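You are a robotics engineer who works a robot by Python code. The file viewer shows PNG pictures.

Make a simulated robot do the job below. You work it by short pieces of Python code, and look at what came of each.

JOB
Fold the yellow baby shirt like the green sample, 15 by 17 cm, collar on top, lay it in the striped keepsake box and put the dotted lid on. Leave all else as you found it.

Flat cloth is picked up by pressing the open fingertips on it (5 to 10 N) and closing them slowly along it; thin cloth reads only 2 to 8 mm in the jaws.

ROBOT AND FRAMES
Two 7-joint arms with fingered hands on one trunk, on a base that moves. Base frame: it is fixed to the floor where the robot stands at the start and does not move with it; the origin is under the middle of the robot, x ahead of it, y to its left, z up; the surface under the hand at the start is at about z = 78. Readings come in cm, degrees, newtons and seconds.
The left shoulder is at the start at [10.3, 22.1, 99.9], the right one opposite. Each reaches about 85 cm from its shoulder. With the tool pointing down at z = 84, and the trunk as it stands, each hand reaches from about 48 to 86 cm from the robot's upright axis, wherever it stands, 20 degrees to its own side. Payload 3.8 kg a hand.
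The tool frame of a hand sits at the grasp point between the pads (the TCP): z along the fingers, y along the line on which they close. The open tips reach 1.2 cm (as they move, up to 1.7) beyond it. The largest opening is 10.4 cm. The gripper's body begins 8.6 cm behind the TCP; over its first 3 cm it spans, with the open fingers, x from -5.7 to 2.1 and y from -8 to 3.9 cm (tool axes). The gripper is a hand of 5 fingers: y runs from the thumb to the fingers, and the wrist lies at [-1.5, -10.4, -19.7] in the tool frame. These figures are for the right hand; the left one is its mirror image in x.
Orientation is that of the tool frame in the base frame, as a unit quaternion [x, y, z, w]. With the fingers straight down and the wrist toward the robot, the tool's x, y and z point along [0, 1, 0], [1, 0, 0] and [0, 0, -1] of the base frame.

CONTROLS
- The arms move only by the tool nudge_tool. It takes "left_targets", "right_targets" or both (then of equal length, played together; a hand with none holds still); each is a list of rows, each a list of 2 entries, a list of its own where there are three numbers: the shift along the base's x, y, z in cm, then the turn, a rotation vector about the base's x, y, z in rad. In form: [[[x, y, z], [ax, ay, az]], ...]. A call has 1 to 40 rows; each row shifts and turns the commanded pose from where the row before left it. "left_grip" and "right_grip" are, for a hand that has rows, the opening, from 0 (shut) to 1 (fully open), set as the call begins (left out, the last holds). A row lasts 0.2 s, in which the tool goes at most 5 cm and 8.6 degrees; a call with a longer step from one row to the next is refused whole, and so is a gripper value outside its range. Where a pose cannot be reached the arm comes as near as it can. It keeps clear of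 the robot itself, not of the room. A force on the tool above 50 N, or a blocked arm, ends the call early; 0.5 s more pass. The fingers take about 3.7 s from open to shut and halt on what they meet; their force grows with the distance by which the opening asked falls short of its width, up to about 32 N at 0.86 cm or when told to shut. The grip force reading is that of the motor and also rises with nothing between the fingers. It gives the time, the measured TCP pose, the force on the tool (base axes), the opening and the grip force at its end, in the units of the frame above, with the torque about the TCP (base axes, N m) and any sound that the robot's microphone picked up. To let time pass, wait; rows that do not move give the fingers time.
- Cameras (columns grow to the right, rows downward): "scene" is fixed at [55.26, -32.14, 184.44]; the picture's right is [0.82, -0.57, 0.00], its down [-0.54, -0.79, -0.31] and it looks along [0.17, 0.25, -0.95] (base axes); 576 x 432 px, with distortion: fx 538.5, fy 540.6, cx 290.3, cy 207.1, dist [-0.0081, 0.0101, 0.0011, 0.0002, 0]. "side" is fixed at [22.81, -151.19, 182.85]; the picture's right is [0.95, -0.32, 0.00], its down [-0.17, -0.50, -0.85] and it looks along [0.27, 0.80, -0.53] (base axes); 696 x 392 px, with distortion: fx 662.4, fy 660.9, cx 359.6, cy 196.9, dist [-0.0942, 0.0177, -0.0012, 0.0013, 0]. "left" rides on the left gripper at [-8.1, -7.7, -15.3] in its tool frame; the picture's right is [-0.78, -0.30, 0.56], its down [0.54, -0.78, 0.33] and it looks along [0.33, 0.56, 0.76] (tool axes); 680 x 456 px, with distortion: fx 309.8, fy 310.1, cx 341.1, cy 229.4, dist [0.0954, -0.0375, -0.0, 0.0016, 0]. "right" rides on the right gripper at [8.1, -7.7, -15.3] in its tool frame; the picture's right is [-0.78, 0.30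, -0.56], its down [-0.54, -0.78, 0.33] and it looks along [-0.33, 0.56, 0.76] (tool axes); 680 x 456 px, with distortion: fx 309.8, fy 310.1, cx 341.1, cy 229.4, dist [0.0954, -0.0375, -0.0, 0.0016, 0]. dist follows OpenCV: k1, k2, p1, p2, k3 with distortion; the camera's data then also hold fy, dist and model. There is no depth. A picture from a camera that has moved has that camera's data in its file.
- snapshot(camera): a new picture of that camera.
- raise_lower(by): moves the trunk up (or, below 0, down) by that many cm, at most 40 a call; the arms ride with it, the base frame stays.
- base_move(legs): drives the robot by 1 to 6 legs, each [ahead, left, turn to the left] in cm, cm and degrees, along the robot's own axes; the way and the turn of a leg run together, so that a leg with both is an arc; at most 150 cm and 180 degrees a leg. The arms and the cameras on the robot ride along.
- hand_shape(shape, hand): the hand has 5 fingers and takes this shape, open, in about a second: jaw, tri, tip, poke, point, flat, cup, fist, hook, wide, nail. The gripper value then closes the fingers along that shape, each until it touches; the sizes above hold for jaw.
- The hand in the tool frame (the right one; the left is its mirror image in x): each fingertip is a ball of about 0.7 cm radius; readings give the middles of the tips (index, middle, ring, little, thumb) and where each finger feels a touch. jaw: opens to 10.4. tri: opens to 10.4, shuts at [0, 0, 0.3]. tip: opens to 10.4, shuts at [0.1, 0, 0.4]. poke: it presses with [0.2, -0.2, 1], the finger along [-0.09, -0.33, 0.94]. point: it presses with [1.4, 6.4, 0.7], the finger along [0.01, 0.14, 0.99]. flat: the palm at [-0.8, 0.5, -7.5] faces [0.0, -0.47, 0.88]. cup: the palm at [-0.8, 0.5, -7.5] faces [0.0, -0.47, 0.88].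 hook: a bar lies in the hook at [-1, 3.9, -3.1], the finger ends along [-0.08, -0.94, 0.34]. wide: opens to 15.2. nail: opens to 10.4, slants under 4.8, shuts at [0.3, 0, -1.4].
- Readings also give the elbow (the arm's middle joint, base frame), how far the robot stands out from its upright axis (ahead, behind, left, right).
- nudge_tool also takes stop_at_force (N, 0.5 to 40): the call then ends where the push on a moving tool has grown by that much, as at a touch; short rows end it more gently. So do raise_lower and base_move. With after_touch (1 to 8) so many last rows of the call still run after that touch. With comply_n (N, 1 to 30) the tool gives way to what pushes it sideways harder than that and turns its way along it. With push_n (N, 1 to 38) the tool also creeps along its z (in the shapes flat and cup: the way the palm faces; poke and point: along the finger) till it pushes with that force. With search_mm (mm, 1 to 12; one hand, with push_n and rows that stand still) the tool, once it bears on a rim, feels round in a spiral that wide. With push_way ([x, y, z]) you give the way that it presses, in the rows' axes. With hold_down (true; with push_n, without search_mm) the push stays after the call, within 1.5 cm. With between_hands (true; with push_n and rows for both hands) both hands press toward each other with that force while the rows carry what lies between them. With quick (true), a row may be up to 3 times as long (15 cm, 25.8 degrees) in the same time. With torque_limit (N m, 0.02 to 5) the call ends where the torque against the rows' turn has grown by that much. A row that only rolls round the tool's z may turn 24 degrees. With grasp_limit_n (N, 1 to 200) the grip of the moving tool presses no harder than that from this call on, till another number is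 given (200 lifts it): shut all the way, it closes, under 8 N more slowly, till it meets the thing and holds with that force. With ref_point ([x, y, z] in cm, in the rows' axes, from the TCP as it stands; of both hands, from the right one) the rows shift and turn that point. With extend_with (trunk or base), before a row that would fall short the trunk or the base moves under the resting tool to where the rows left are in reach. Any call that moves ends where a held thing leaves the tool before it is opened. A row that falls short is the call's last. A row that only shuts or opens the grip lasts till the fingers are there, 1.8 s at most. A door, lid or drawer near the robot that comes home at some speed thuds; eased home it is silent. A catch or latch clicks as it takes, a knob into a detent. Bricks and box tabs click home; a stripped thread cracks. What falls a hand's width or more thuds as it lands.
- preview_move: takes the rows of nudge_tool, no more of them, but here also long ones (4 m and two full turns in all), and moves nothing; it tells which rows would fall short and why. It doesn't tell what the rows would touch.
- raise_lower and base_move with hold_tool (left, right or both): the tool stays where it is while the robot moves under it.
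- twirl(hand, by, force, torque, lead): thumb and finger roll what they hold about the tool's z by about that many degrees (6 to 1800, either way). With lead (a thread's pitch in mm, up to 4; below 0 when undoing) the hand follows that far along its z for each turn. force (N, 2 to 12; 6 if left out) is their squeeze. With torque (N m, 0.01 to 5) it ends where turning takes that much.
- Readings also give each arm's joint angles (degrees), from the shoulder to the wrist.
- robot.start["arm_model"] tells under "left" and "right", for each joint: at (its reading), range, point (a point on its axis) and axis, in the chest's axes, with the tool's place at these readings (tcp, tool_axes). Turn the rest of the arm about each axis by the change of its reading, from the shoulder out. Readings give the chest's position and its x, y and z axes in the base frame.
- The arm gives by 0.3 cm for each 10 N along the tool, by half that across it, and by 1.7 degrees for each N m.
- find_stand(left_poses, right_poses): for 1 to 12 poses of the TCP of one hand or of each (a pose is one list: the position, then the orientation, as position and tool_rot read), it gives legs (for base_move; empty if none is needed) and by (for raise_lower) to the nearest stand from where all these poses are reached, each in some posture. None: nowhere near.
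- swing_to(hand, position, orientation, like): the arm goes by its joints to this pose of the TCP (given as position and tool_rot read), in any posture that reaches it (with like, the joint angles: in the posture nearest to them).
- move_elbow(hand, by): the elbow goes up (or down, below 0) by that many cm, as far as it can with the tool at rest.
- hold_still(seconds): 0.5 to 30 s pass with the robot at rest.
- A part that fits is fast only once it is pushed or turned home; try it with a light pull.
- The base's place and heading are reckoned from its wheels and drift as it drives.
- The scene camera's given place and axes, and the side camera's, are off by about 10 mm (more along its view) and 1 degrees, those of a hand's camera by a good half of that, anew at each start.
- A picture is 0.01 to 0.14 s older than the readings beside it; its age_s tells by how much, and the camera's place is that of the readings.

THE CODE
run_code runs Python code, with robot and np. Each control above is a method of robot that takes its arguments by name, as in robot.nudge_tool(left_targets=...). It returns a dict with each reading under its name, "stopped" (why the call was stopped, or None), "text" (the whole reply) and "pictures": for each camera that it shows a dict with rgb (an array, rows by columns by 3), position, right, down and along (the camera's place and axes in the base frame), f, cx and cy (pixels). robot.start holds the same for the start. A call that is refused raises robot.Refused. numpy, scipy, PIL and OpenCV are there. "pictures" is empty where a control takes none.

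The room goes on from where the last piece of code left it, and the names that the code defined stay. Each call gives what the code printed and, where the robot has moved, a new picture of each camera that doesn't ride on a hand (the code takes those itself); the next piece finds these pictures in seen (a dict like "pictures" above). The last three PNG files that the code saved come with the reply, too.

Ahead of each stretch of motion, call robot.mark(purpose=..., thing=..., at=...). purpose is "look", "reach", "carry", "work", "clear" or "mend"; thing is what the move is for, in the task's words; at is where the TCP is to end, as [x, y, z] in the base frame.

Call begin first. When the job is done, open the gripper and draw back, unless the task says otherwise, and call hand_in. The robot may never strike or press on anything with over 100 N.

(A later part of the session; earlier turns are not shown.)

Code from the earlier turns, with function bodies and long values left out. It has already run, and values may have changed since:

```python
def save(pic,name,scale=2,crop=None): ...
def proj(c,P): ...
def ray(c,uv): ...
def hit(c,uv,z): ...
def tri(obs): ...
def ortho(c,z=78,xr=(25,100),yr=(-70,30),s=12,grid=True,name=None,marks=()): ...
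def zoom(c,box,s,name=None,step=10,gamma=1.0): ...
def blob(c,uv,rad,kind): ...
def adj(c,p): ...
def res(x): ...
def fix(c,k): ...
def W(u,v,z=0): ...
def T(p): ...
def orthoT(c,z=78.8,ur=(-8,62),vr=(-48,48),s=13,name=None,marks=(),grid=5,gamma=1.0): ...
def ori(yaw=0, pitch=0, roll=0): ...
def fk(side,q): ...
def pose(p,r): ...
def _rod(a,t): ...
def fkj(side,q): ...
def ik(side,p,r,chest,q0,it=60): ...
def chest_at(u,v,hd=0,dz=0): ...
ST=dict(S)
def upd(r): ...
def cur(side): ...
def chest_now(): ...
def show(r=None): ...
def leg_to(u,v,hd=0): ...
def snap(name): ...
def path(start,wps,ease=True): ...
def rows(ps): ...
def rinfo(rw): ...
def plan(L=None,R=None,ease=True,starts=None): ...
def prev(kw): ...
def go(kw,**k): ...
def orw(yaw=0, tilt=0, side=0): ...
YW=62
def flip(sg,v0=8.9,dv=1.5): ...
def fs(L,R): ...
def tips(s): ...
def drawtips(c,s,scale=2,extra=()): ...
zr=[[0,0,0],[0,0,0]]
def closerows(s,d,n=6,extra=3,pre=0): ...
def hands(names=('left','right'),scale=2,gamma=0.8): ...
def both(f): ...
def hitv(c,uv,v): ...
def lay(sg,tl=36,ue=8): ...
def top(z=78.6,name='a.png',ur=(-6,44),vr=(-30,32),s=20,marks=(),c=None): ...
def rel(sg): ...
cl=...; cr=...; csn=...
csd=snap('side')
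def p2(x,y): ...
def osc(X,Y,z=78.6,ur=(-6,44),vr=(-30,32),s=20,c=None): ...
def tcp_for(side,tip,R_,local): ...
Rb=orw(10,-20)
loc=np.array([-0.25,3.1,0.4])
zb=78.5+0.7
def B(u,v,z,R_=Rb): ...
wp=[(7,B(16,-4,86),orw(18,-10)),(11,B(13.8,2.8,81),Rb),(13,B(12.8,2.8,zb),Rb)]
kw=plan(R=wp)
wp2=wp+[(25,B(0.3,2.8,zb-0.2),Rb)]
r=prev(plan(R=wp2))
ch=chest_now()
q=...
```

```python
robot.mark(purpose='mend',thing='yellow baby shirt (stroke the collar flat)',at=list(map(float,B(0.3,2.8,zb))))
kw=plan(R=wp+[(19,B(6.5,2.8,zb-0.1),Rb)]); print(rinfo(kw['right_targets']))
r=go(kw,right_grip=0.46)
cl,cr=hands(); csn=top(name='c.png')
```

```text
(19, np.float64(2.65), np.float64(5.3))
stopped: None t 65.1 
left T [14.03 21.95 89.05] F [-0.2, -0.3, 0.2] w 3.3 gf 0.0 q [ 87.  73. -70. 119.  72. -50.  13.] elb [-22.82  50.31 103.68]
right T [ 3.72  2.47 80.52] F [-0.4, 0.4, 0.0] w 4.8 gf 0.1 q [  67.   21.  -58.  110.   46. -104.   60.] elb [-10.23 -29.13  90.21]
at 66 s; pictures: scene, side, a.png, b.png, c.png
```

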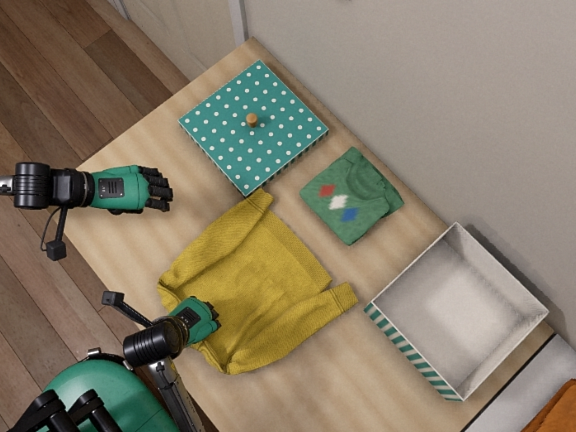

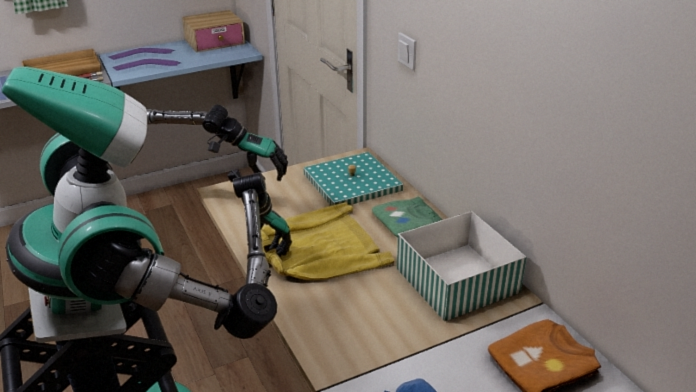

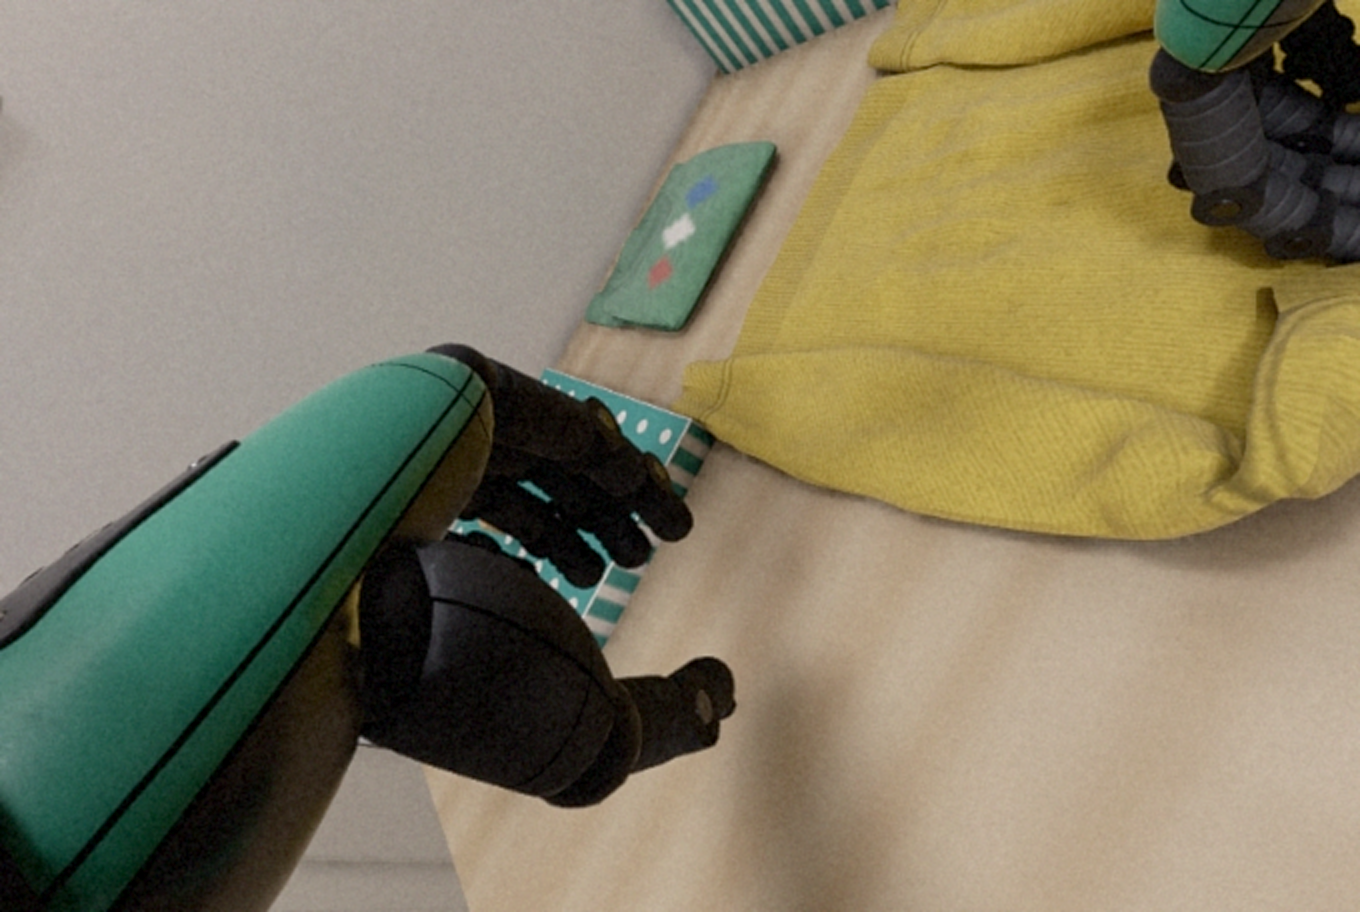

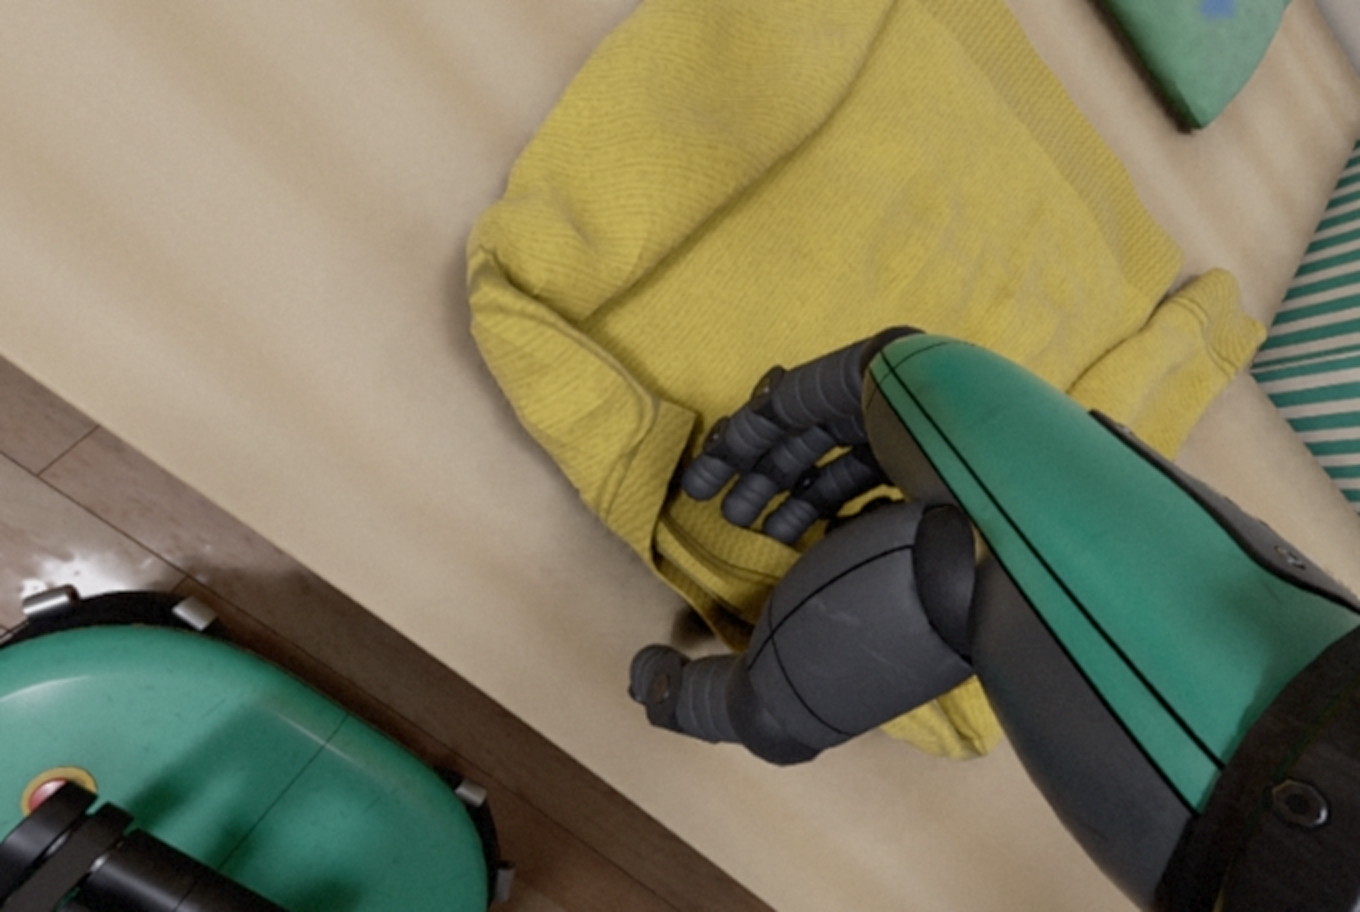

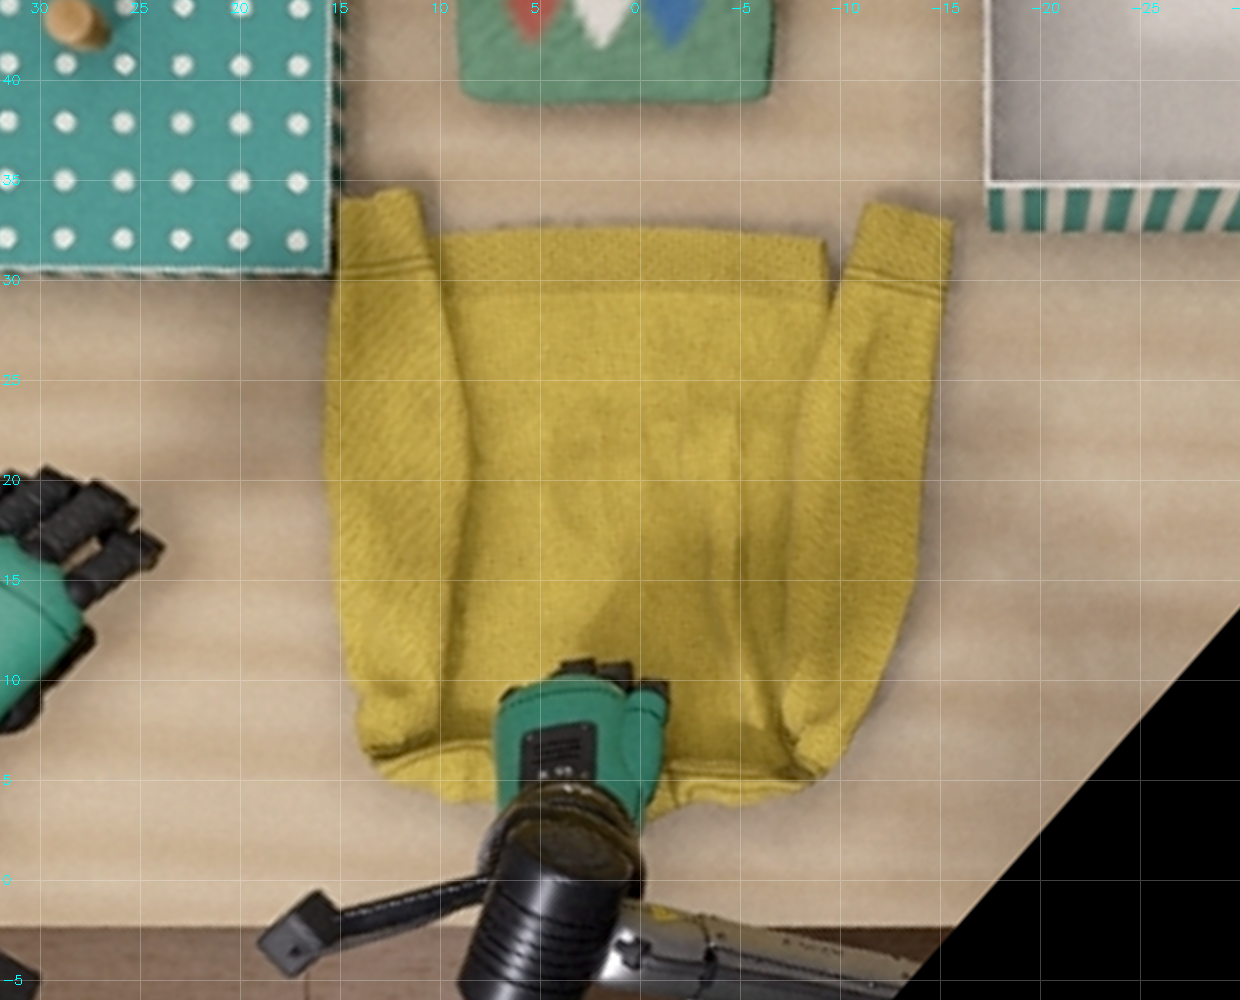

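```python
kw=plan(R=[(7,B(-0.8,2.8,zb-0.35),Rb)]); prev(kw)
r=go(kw)
cl,cr=hands(); csn=top(name='c.png')
```

```text
{'right_targets': (7, np.float64(1.55), np.float64(0.1))}
every row is in reach
right fingertips at the last pose, as now bent (base frame): [[38.1, -12.3, 78.9], [38.6, -13.9, 78.8], [39.3, -15.5, 79.1], [40.4, -16.8, 80.0], [32.7, -14.8, 81.1]]
stopped: None t 67.4 
left T [14.01 21.95 89.08] F [-0.2, -0.3, 0.1] w 3.3 gf 0.1 q [ 87.  73. -70. 119.  72. -50.  13.] elb [-22.82  50.31 103.68]
right T [-3.58  2.48 80.27] F [-0.4, 0.4, 0.1] w 4.8 gf 0.1 q [  70.   26.  -68.  124.   50. -104.   74.] elb [-10.32 -31.63  91.71]
at 67 s; pictures: scene, side, a.png, b.png, c.png
```

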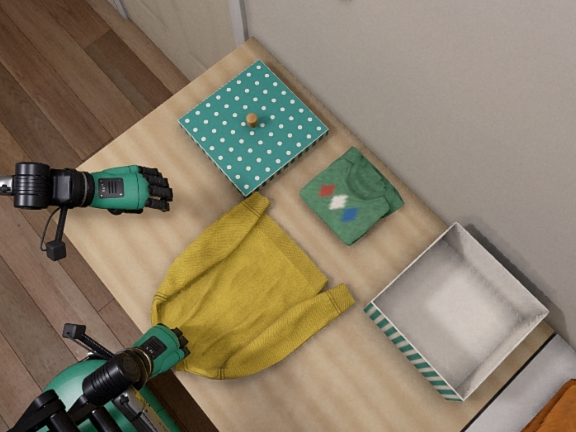

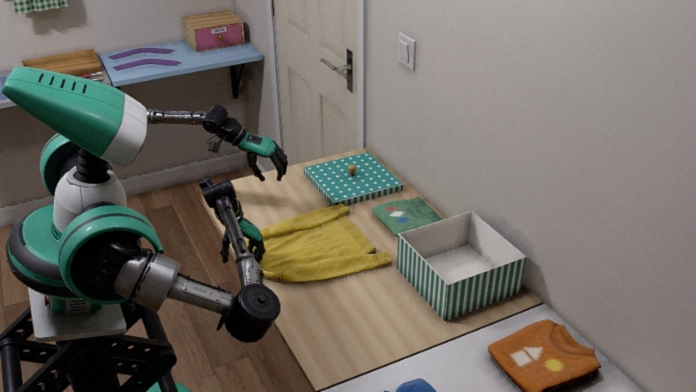

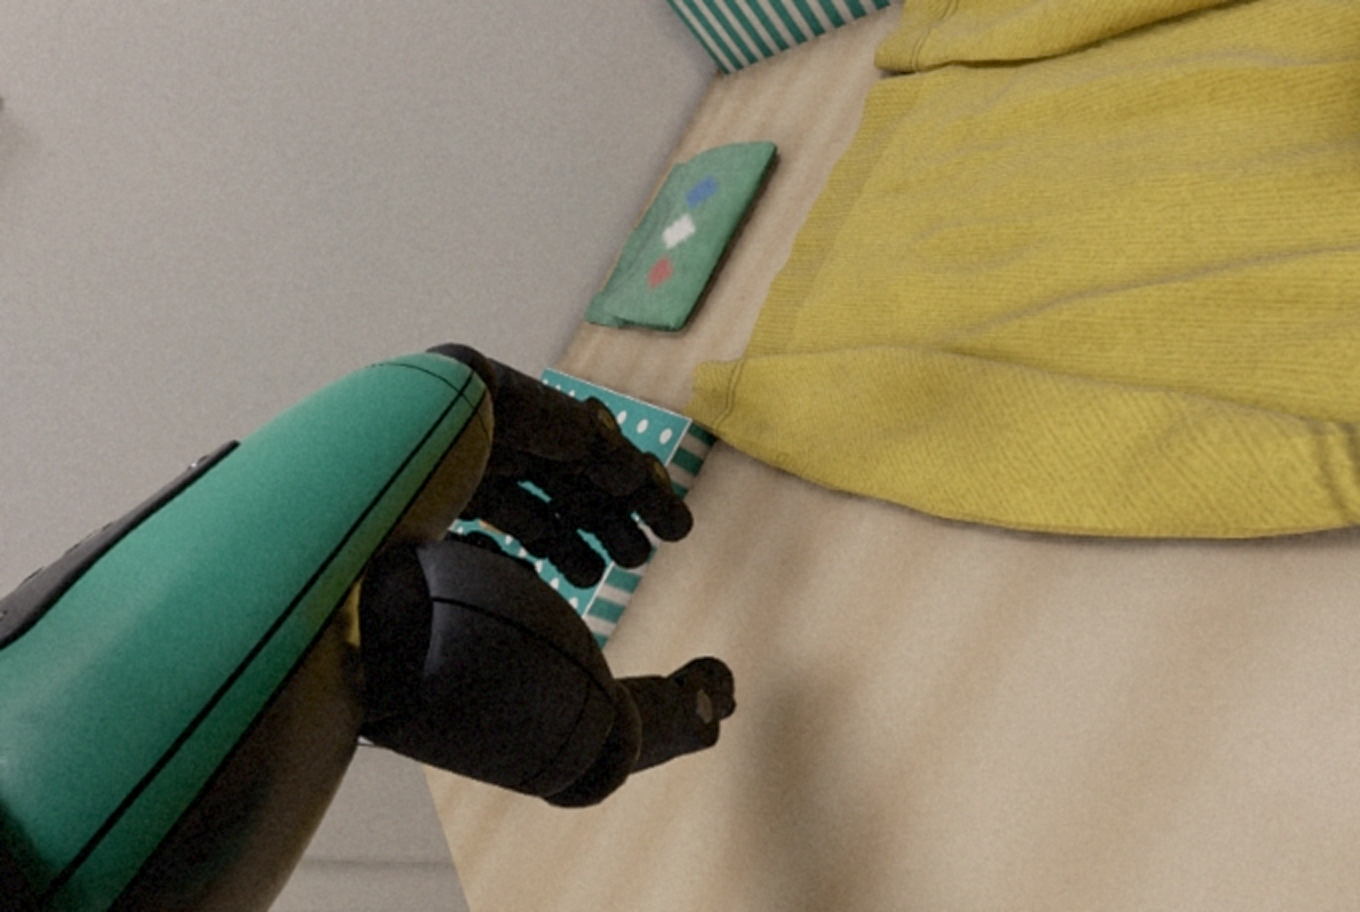

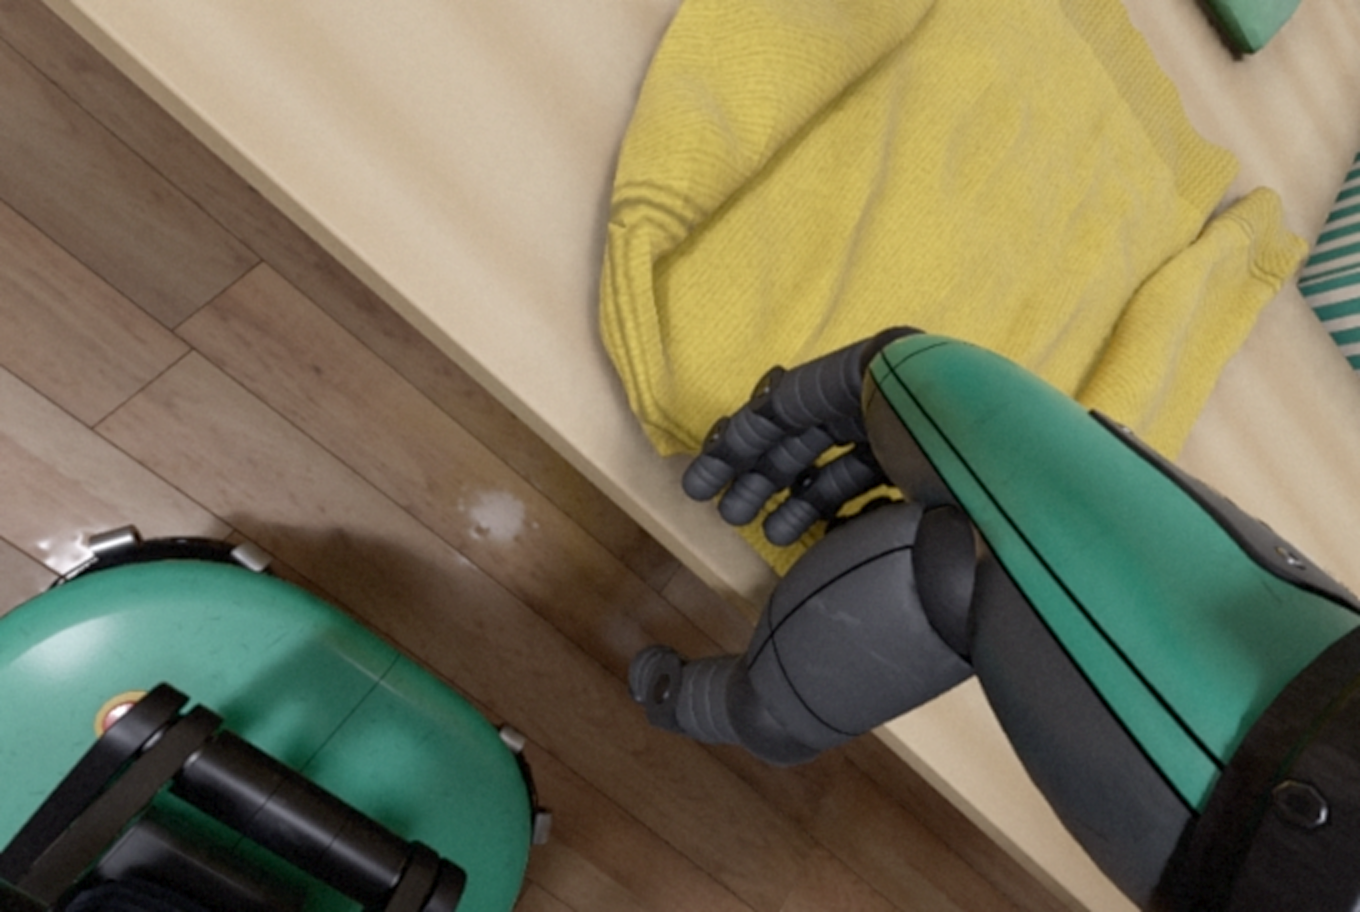

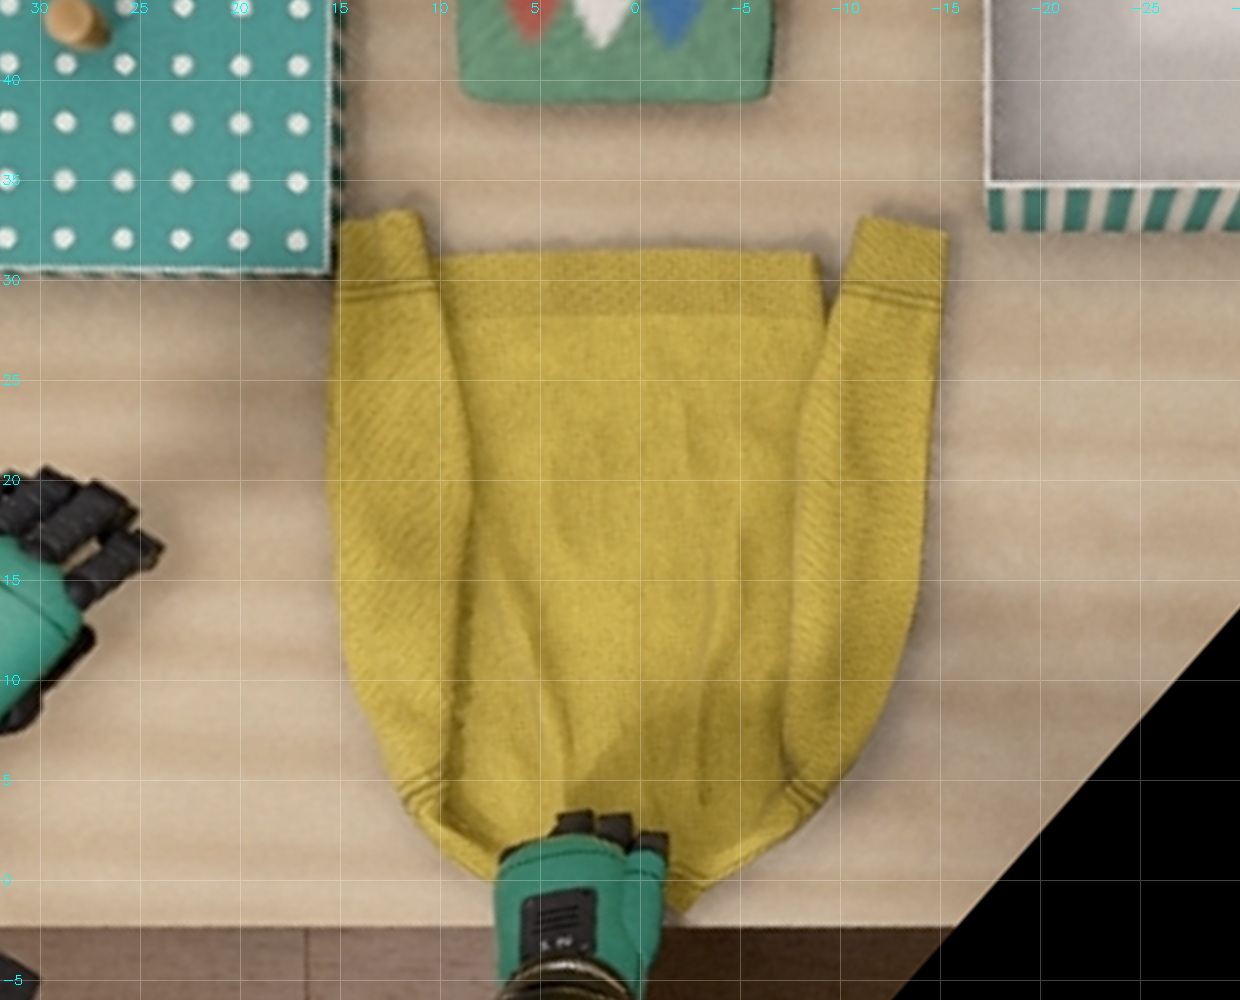

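```python
wR=[(3,W(-3,2.6,83.5),orw(13,-17)),(9,W(5,7.5,85.5),orw(45,-6)),(14,W(10.3,12.0,83),orw(72))]
wL=[(7,W(23,19,88),orw(-62,5)),(14,W(26.3,12.4,83),orw(-80))]
kw=plan(L=wL,R=wR); r=prev(kw)
k2=plan(L=[(2,W(26.3,12.4,79.4),orw(-80)),(7,W(26.3,2.2,82),orw(-80))],R=[(2,W(10.3,12,79.4),orw(72)),(7,W(10.3,2.8,81),orw(62))],starts={'left':wL[-1][1:],'right':wR[-1][1:]})
r=prev({k:kw[k]+k2[k] for k in kw})
```

```text
{'left_targets': (14, np.float64(1.82), np.float64(5.3)), 'right_targets': (14, np.float64(1.99), np.float64(7.3))}
every row is in reach
left fingertips at the last pose, as now bent (base frame): [[63.9, -2.1, 82.6], [65.5, -1.6, 82.6], [67.0, -1.1, 83.0], [68.6, -0.8, 84.2], [62.9, 2.8, 82.7]]
right fingertips at the last pose, as now bent (base frame): [[47.9, 0.8, 82.6], [49.6, 0.5, 82.6], [51.2, 0.2, 83.0], [52.8, 0.3, 84.2], [47.4, -5.5, 82.8]]
{'left_targets': (21, np.float64(3.12), np.float64(5.3)), 'right_targets': (21, np.float64(2.76), np.float64(7.3))}
every row is in reach
left fingertips at the last pose, as now bent (base frame): [[65.4, -12.2, 81.6], [67.0, -11.7, 81.6], [68.5, -11.2, 82.0], [70.1, -10.9, 83.2], [64.4, -7.3, 81.7]]
right fingertips at the last pose, as now bent (base frame): [[49.8, -8.3, 80.6], [51.4, -8.9, 80.6], [53.0, -9.5, 81.0], [54.5, -9.7, 82.2], [48.3, -14.5, 80.8]]
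at 67 s; pictures: scene, side
```

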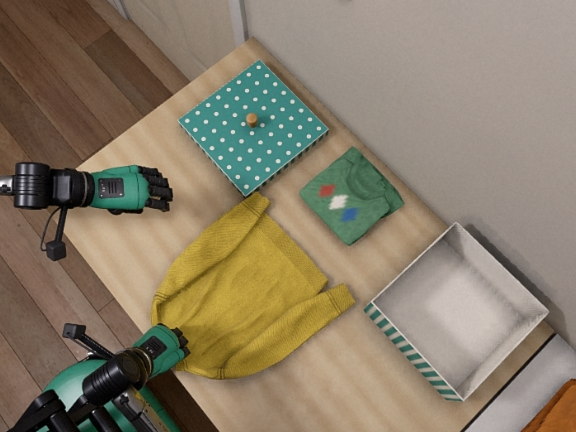

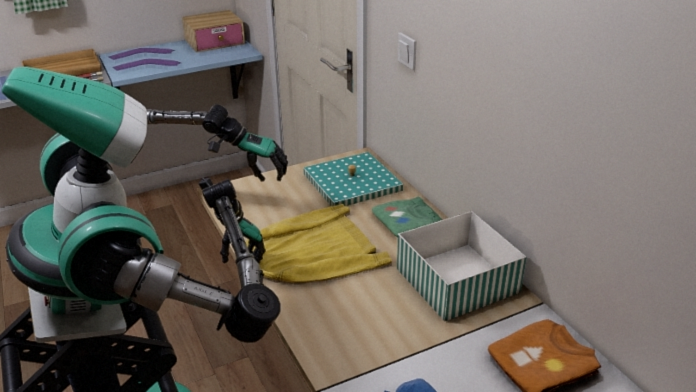

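```python
robot.mark(purpose='reach',thing='yellow baby shirt (left sleeve)',at=list(map(float,W(10.3,12,79.4))))
r=go(kw,left_grip=0.42,right_grip=0.40)
def foot(s):
    return [T(p) for p in tips(s)[[0,1,2,4]]]
cl=snap('left');cr=snap('right')
mk=foot('left')+foot('right')
orthoT(cl,z=79.0,ur=(-6,44),vr=(-20,25),s=22,name='a.png',gamma=0.8,marks=mk);orthoT(cr,z=79.0,ur=(-6,44),vr=(-20,25),s=22,name='b.png',gamma=0.8,marks=mk)
csn=top(name='c.png',marks=mk)
```

```text
stopped: None t 70.6 
left T [26.28 12.4  82.93] F [-0.4, 0.0, 0.5] w 4.0 gf 0.1 q [ 93.  22. -68.  44. 102. -76. -64.] elb [ -5.85  31.29 101.4 ]
right T [10.35 11.95 83.04] F [0.0, -0.3, 0.1] w 4.04 gf 0.1 q [ 79.  16. -65.  90.  69. -70.  -6.] elb [ -6.97 -26.28  94.9 ]
at 71 s; pictures: scene, side, a.png, b.png, c.png
```

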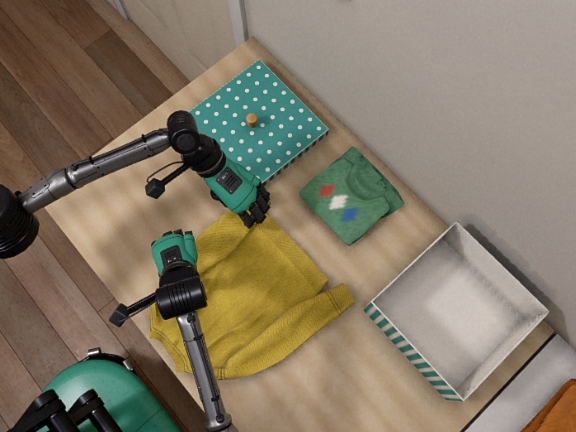

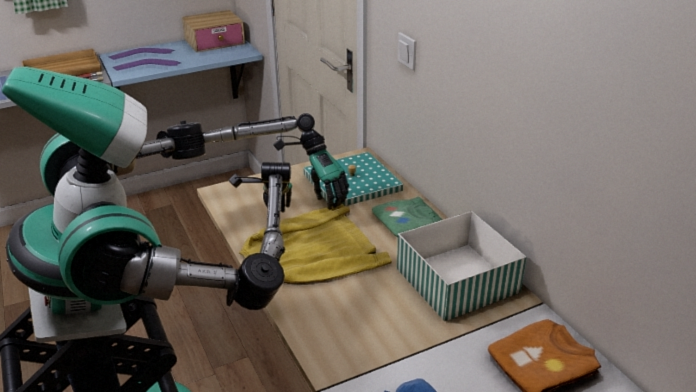

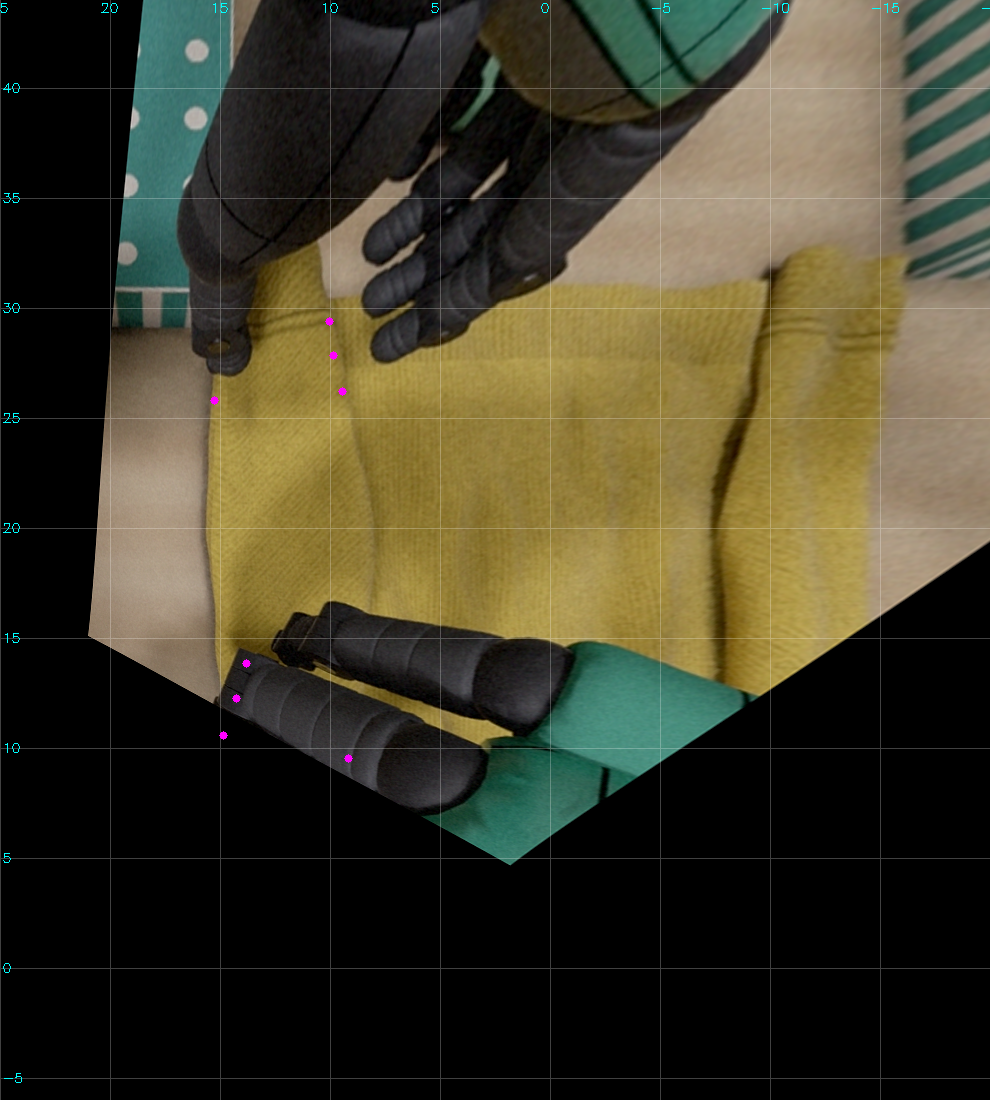

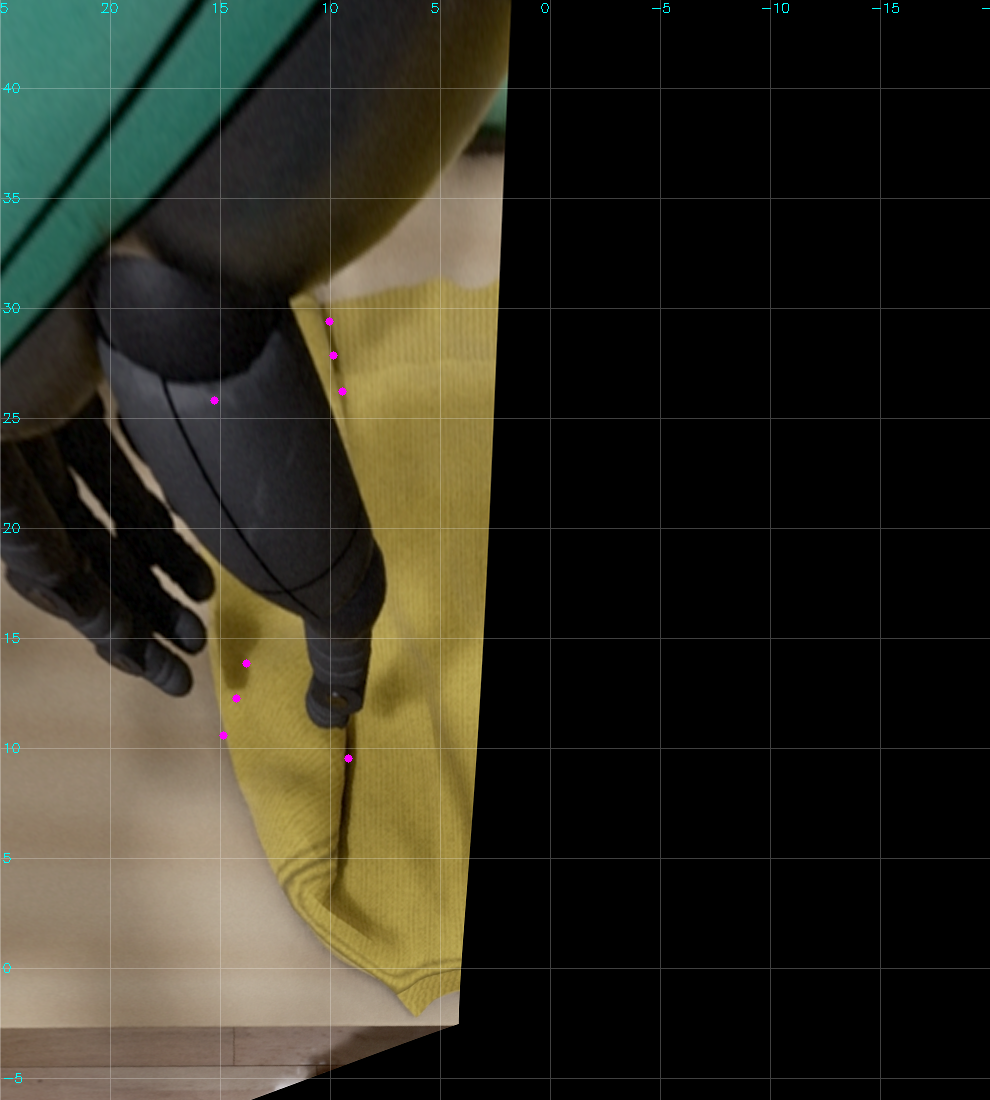

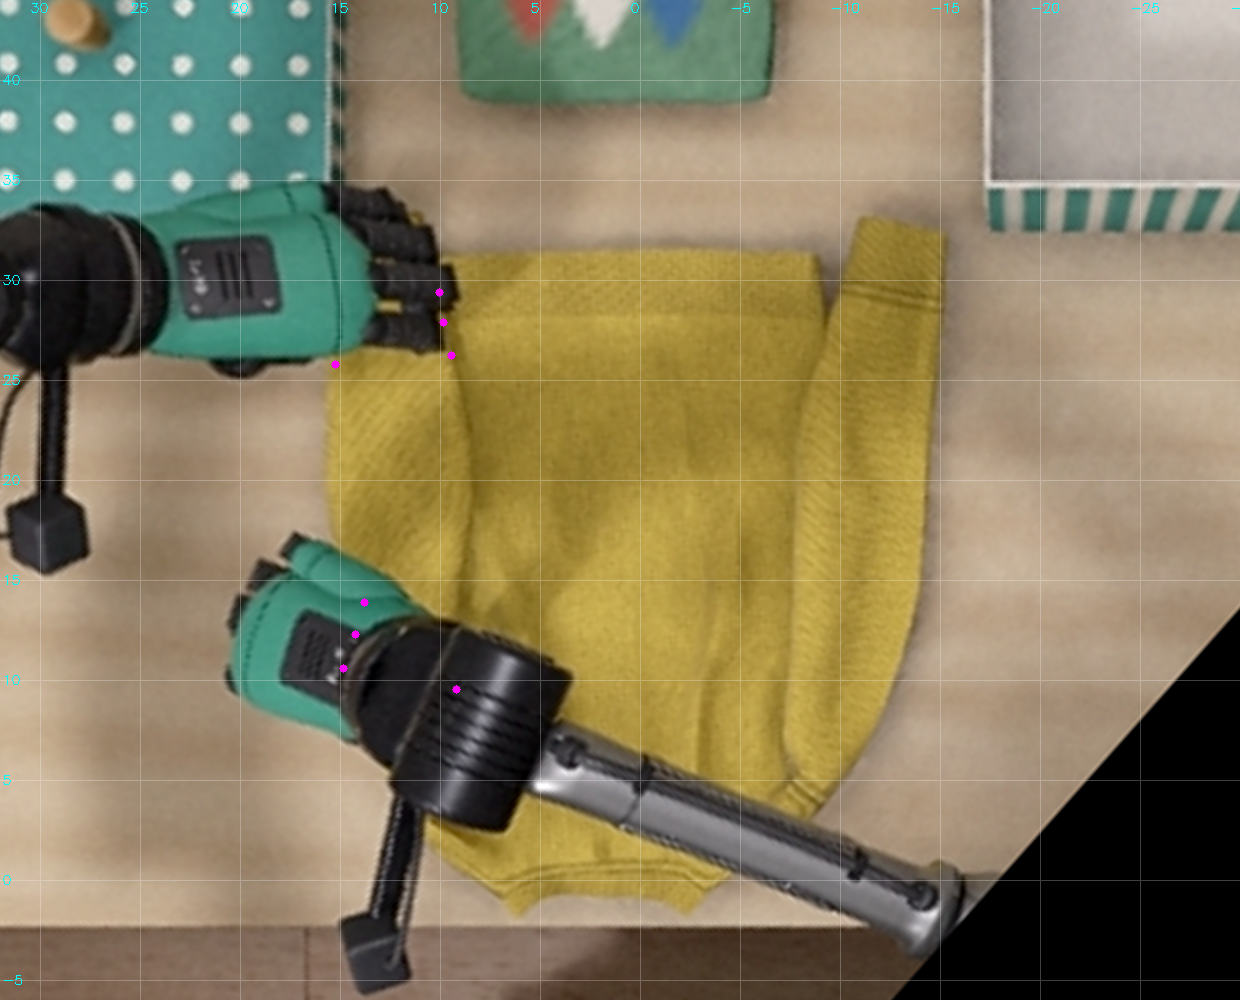

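```python
show()
kw=plan(L=[(5,W(26.0,12.3,79.4),orw(-82))],R=[(5,W(10.2,12.1,79.4),orw(84))]); 
r=go(kw)
r=go(dict(left_targets=[zr]*9,right_targets=[zr]*9),left_grip=0,right_grip=0)
cl,cr=hands(); csd=snap('side'); zoom(csd,(230,150,420,300),7,'c.png',step=0,gamma=0.8);
```

```text
left T [26.28 12.4  82.93] F [-0.4, 0.0, 0.5] w 4.0 gf 0.1 q [ 93.  22. -68.  44. 102. -76. -64.] elb [ -5.85  31.29 101.4 ]
right T [10.35 11.95 83.04] F [0.0, -0.3, 0.1] w 4.04 gf 0.1 q [ 79.  16. -65.  90.  69. -70.  -6.] elb [ -6.97 -26.28  94.9 ]
stopped: None t 72.1 
left T [26.   12.29 79.36] F [-0.3, 0.3, 0.3] w 4.0 gf 0.0 q [ 89.  21. -67.  42. 102. -75. -67.] elb [-6.01 30.8  99.81]
right T [10.18 12.19 79.46] F [0.0, -0.2, 0.4] w 4.12 gf 0.1 q [ 76.  14. -66.  84.  75. -68. -24.] elb [ -7.42 -25.42  93.61]
stopped: None t 75.9 
left T [26.  12.3 79.4] F [-0.7, -0.1, 0.5] w 0.0 gf 32.2 q [ 89.  21. -67.  42. 102. -75. -67.] elb [-6.   30.91 99.8 ]
right T [10.19 12.21 79.5 ] F [0.4, 0.4, 2.4] w 0.0 gf 32.0 q [ 76.  14. -66.  84.  75. -68. -24.] elb [ -7.32 -25.41  93.61]
at 76 s; pictures: scene, side, a.png, b.png, c.png
```

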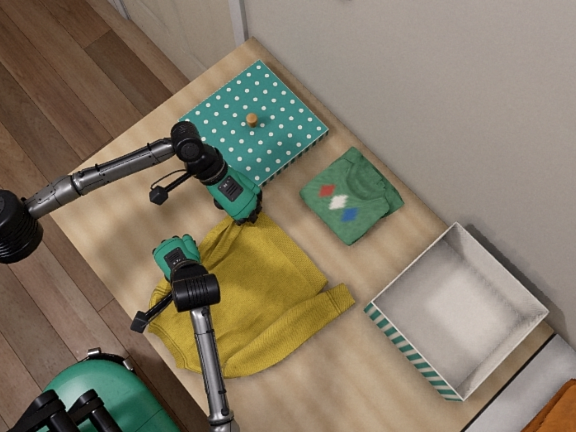

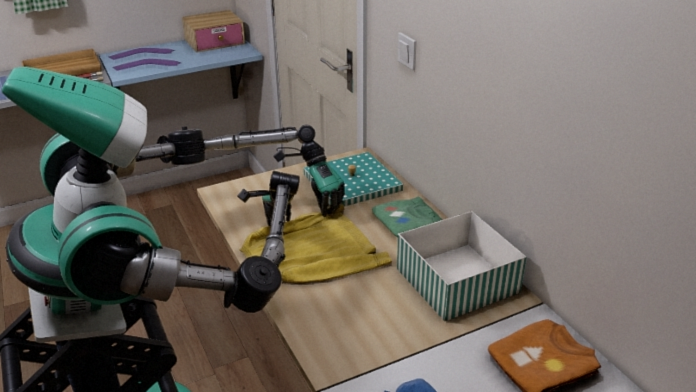

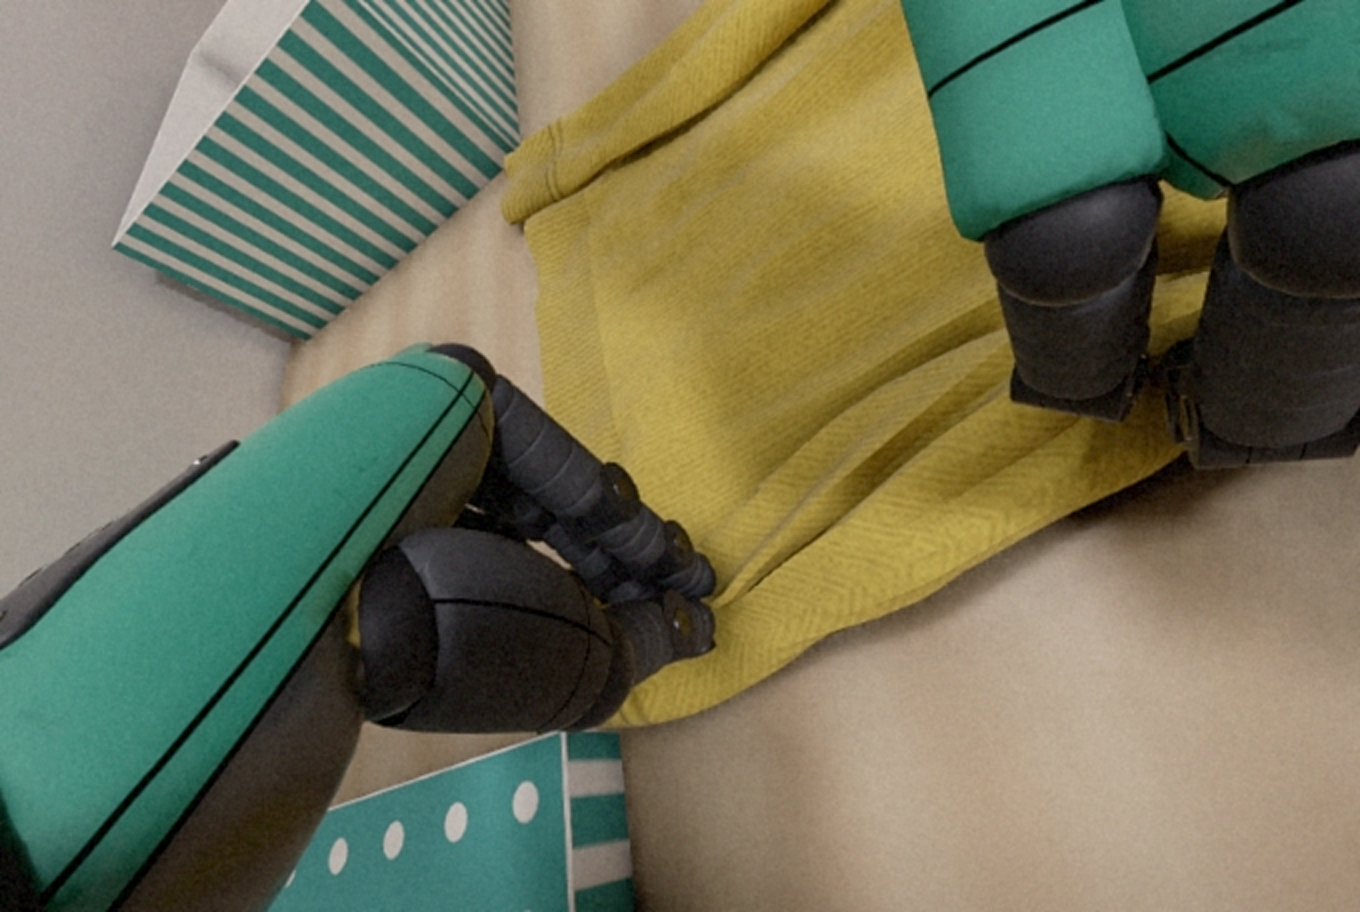

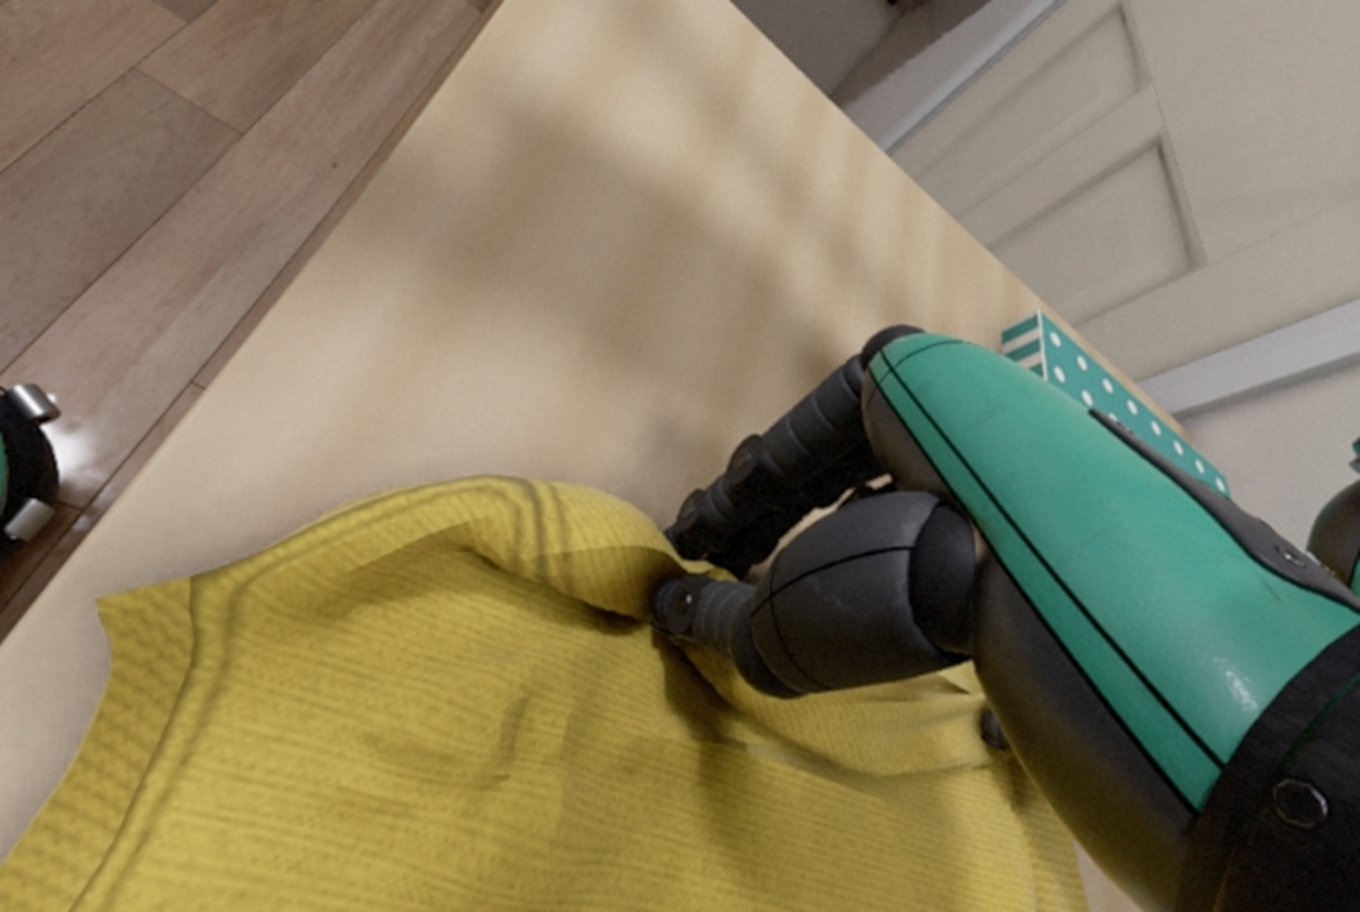

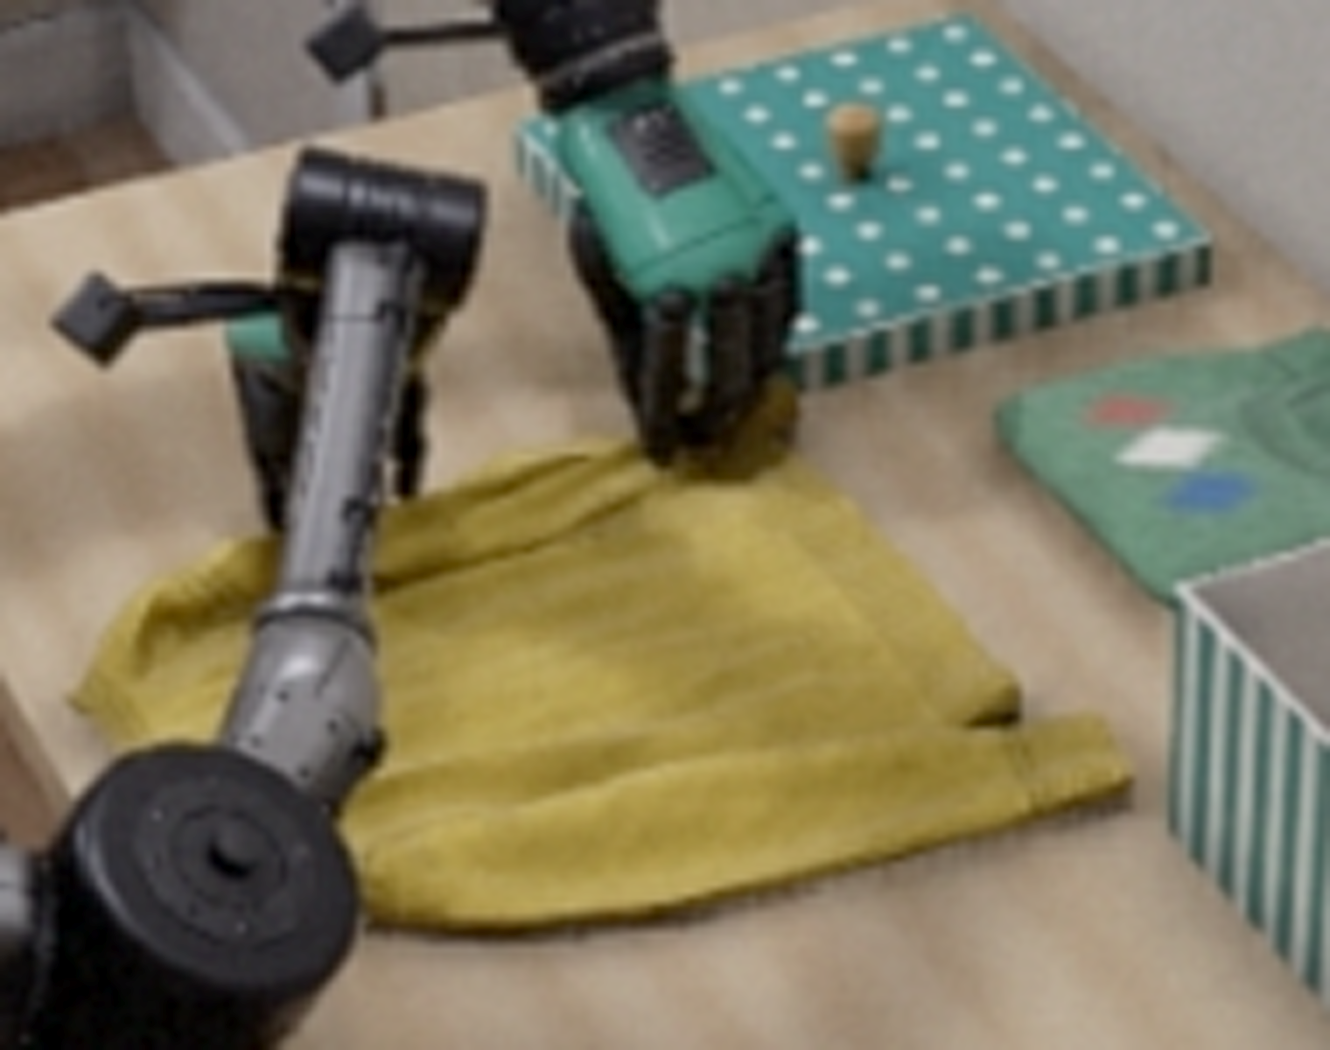

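```python
robot.mark(purpose='work',thing='yellow baby shirt (fold the left side in)',at=list(map(float,W(10.0,2.8,80.8))))
kw=plan(L=[(2,W(26.0,11.8,81.2),orw(-82)),(6,W(26.0,7.5,83.3),orw(-82))],R=[(2,W(10.2,11.7,81.0),orw(84)),(6,W(10.0,7.8,82.6),orw(80))])
r=go(kw)
cl,cr=hands(); csd=snap('side'); zoom(csd,(230,150,420,300),7,'c.png',step=0,gamma=0.8);
```

```text
stopped: None t 77.8 
left T [26.05  7.6  83.31] F [-0.5, 0.1, 0.4] w 0.0 gf 31.4 q [ 94.  16. -70.  42. 103. -75. -62.] elb [ -5.11  28.65 101.9 ]
right T [ 9.97  7.75 82.52] F [0.3, 0.4, 0.1] w 0.0 gf 32.3 q [ 78.  22. -63.  93.  77. -71. -19.] elb [ -7.96 -29.57  94.59]
at 78 s; pictures: scene, side, a.png, b.png, c.png
```

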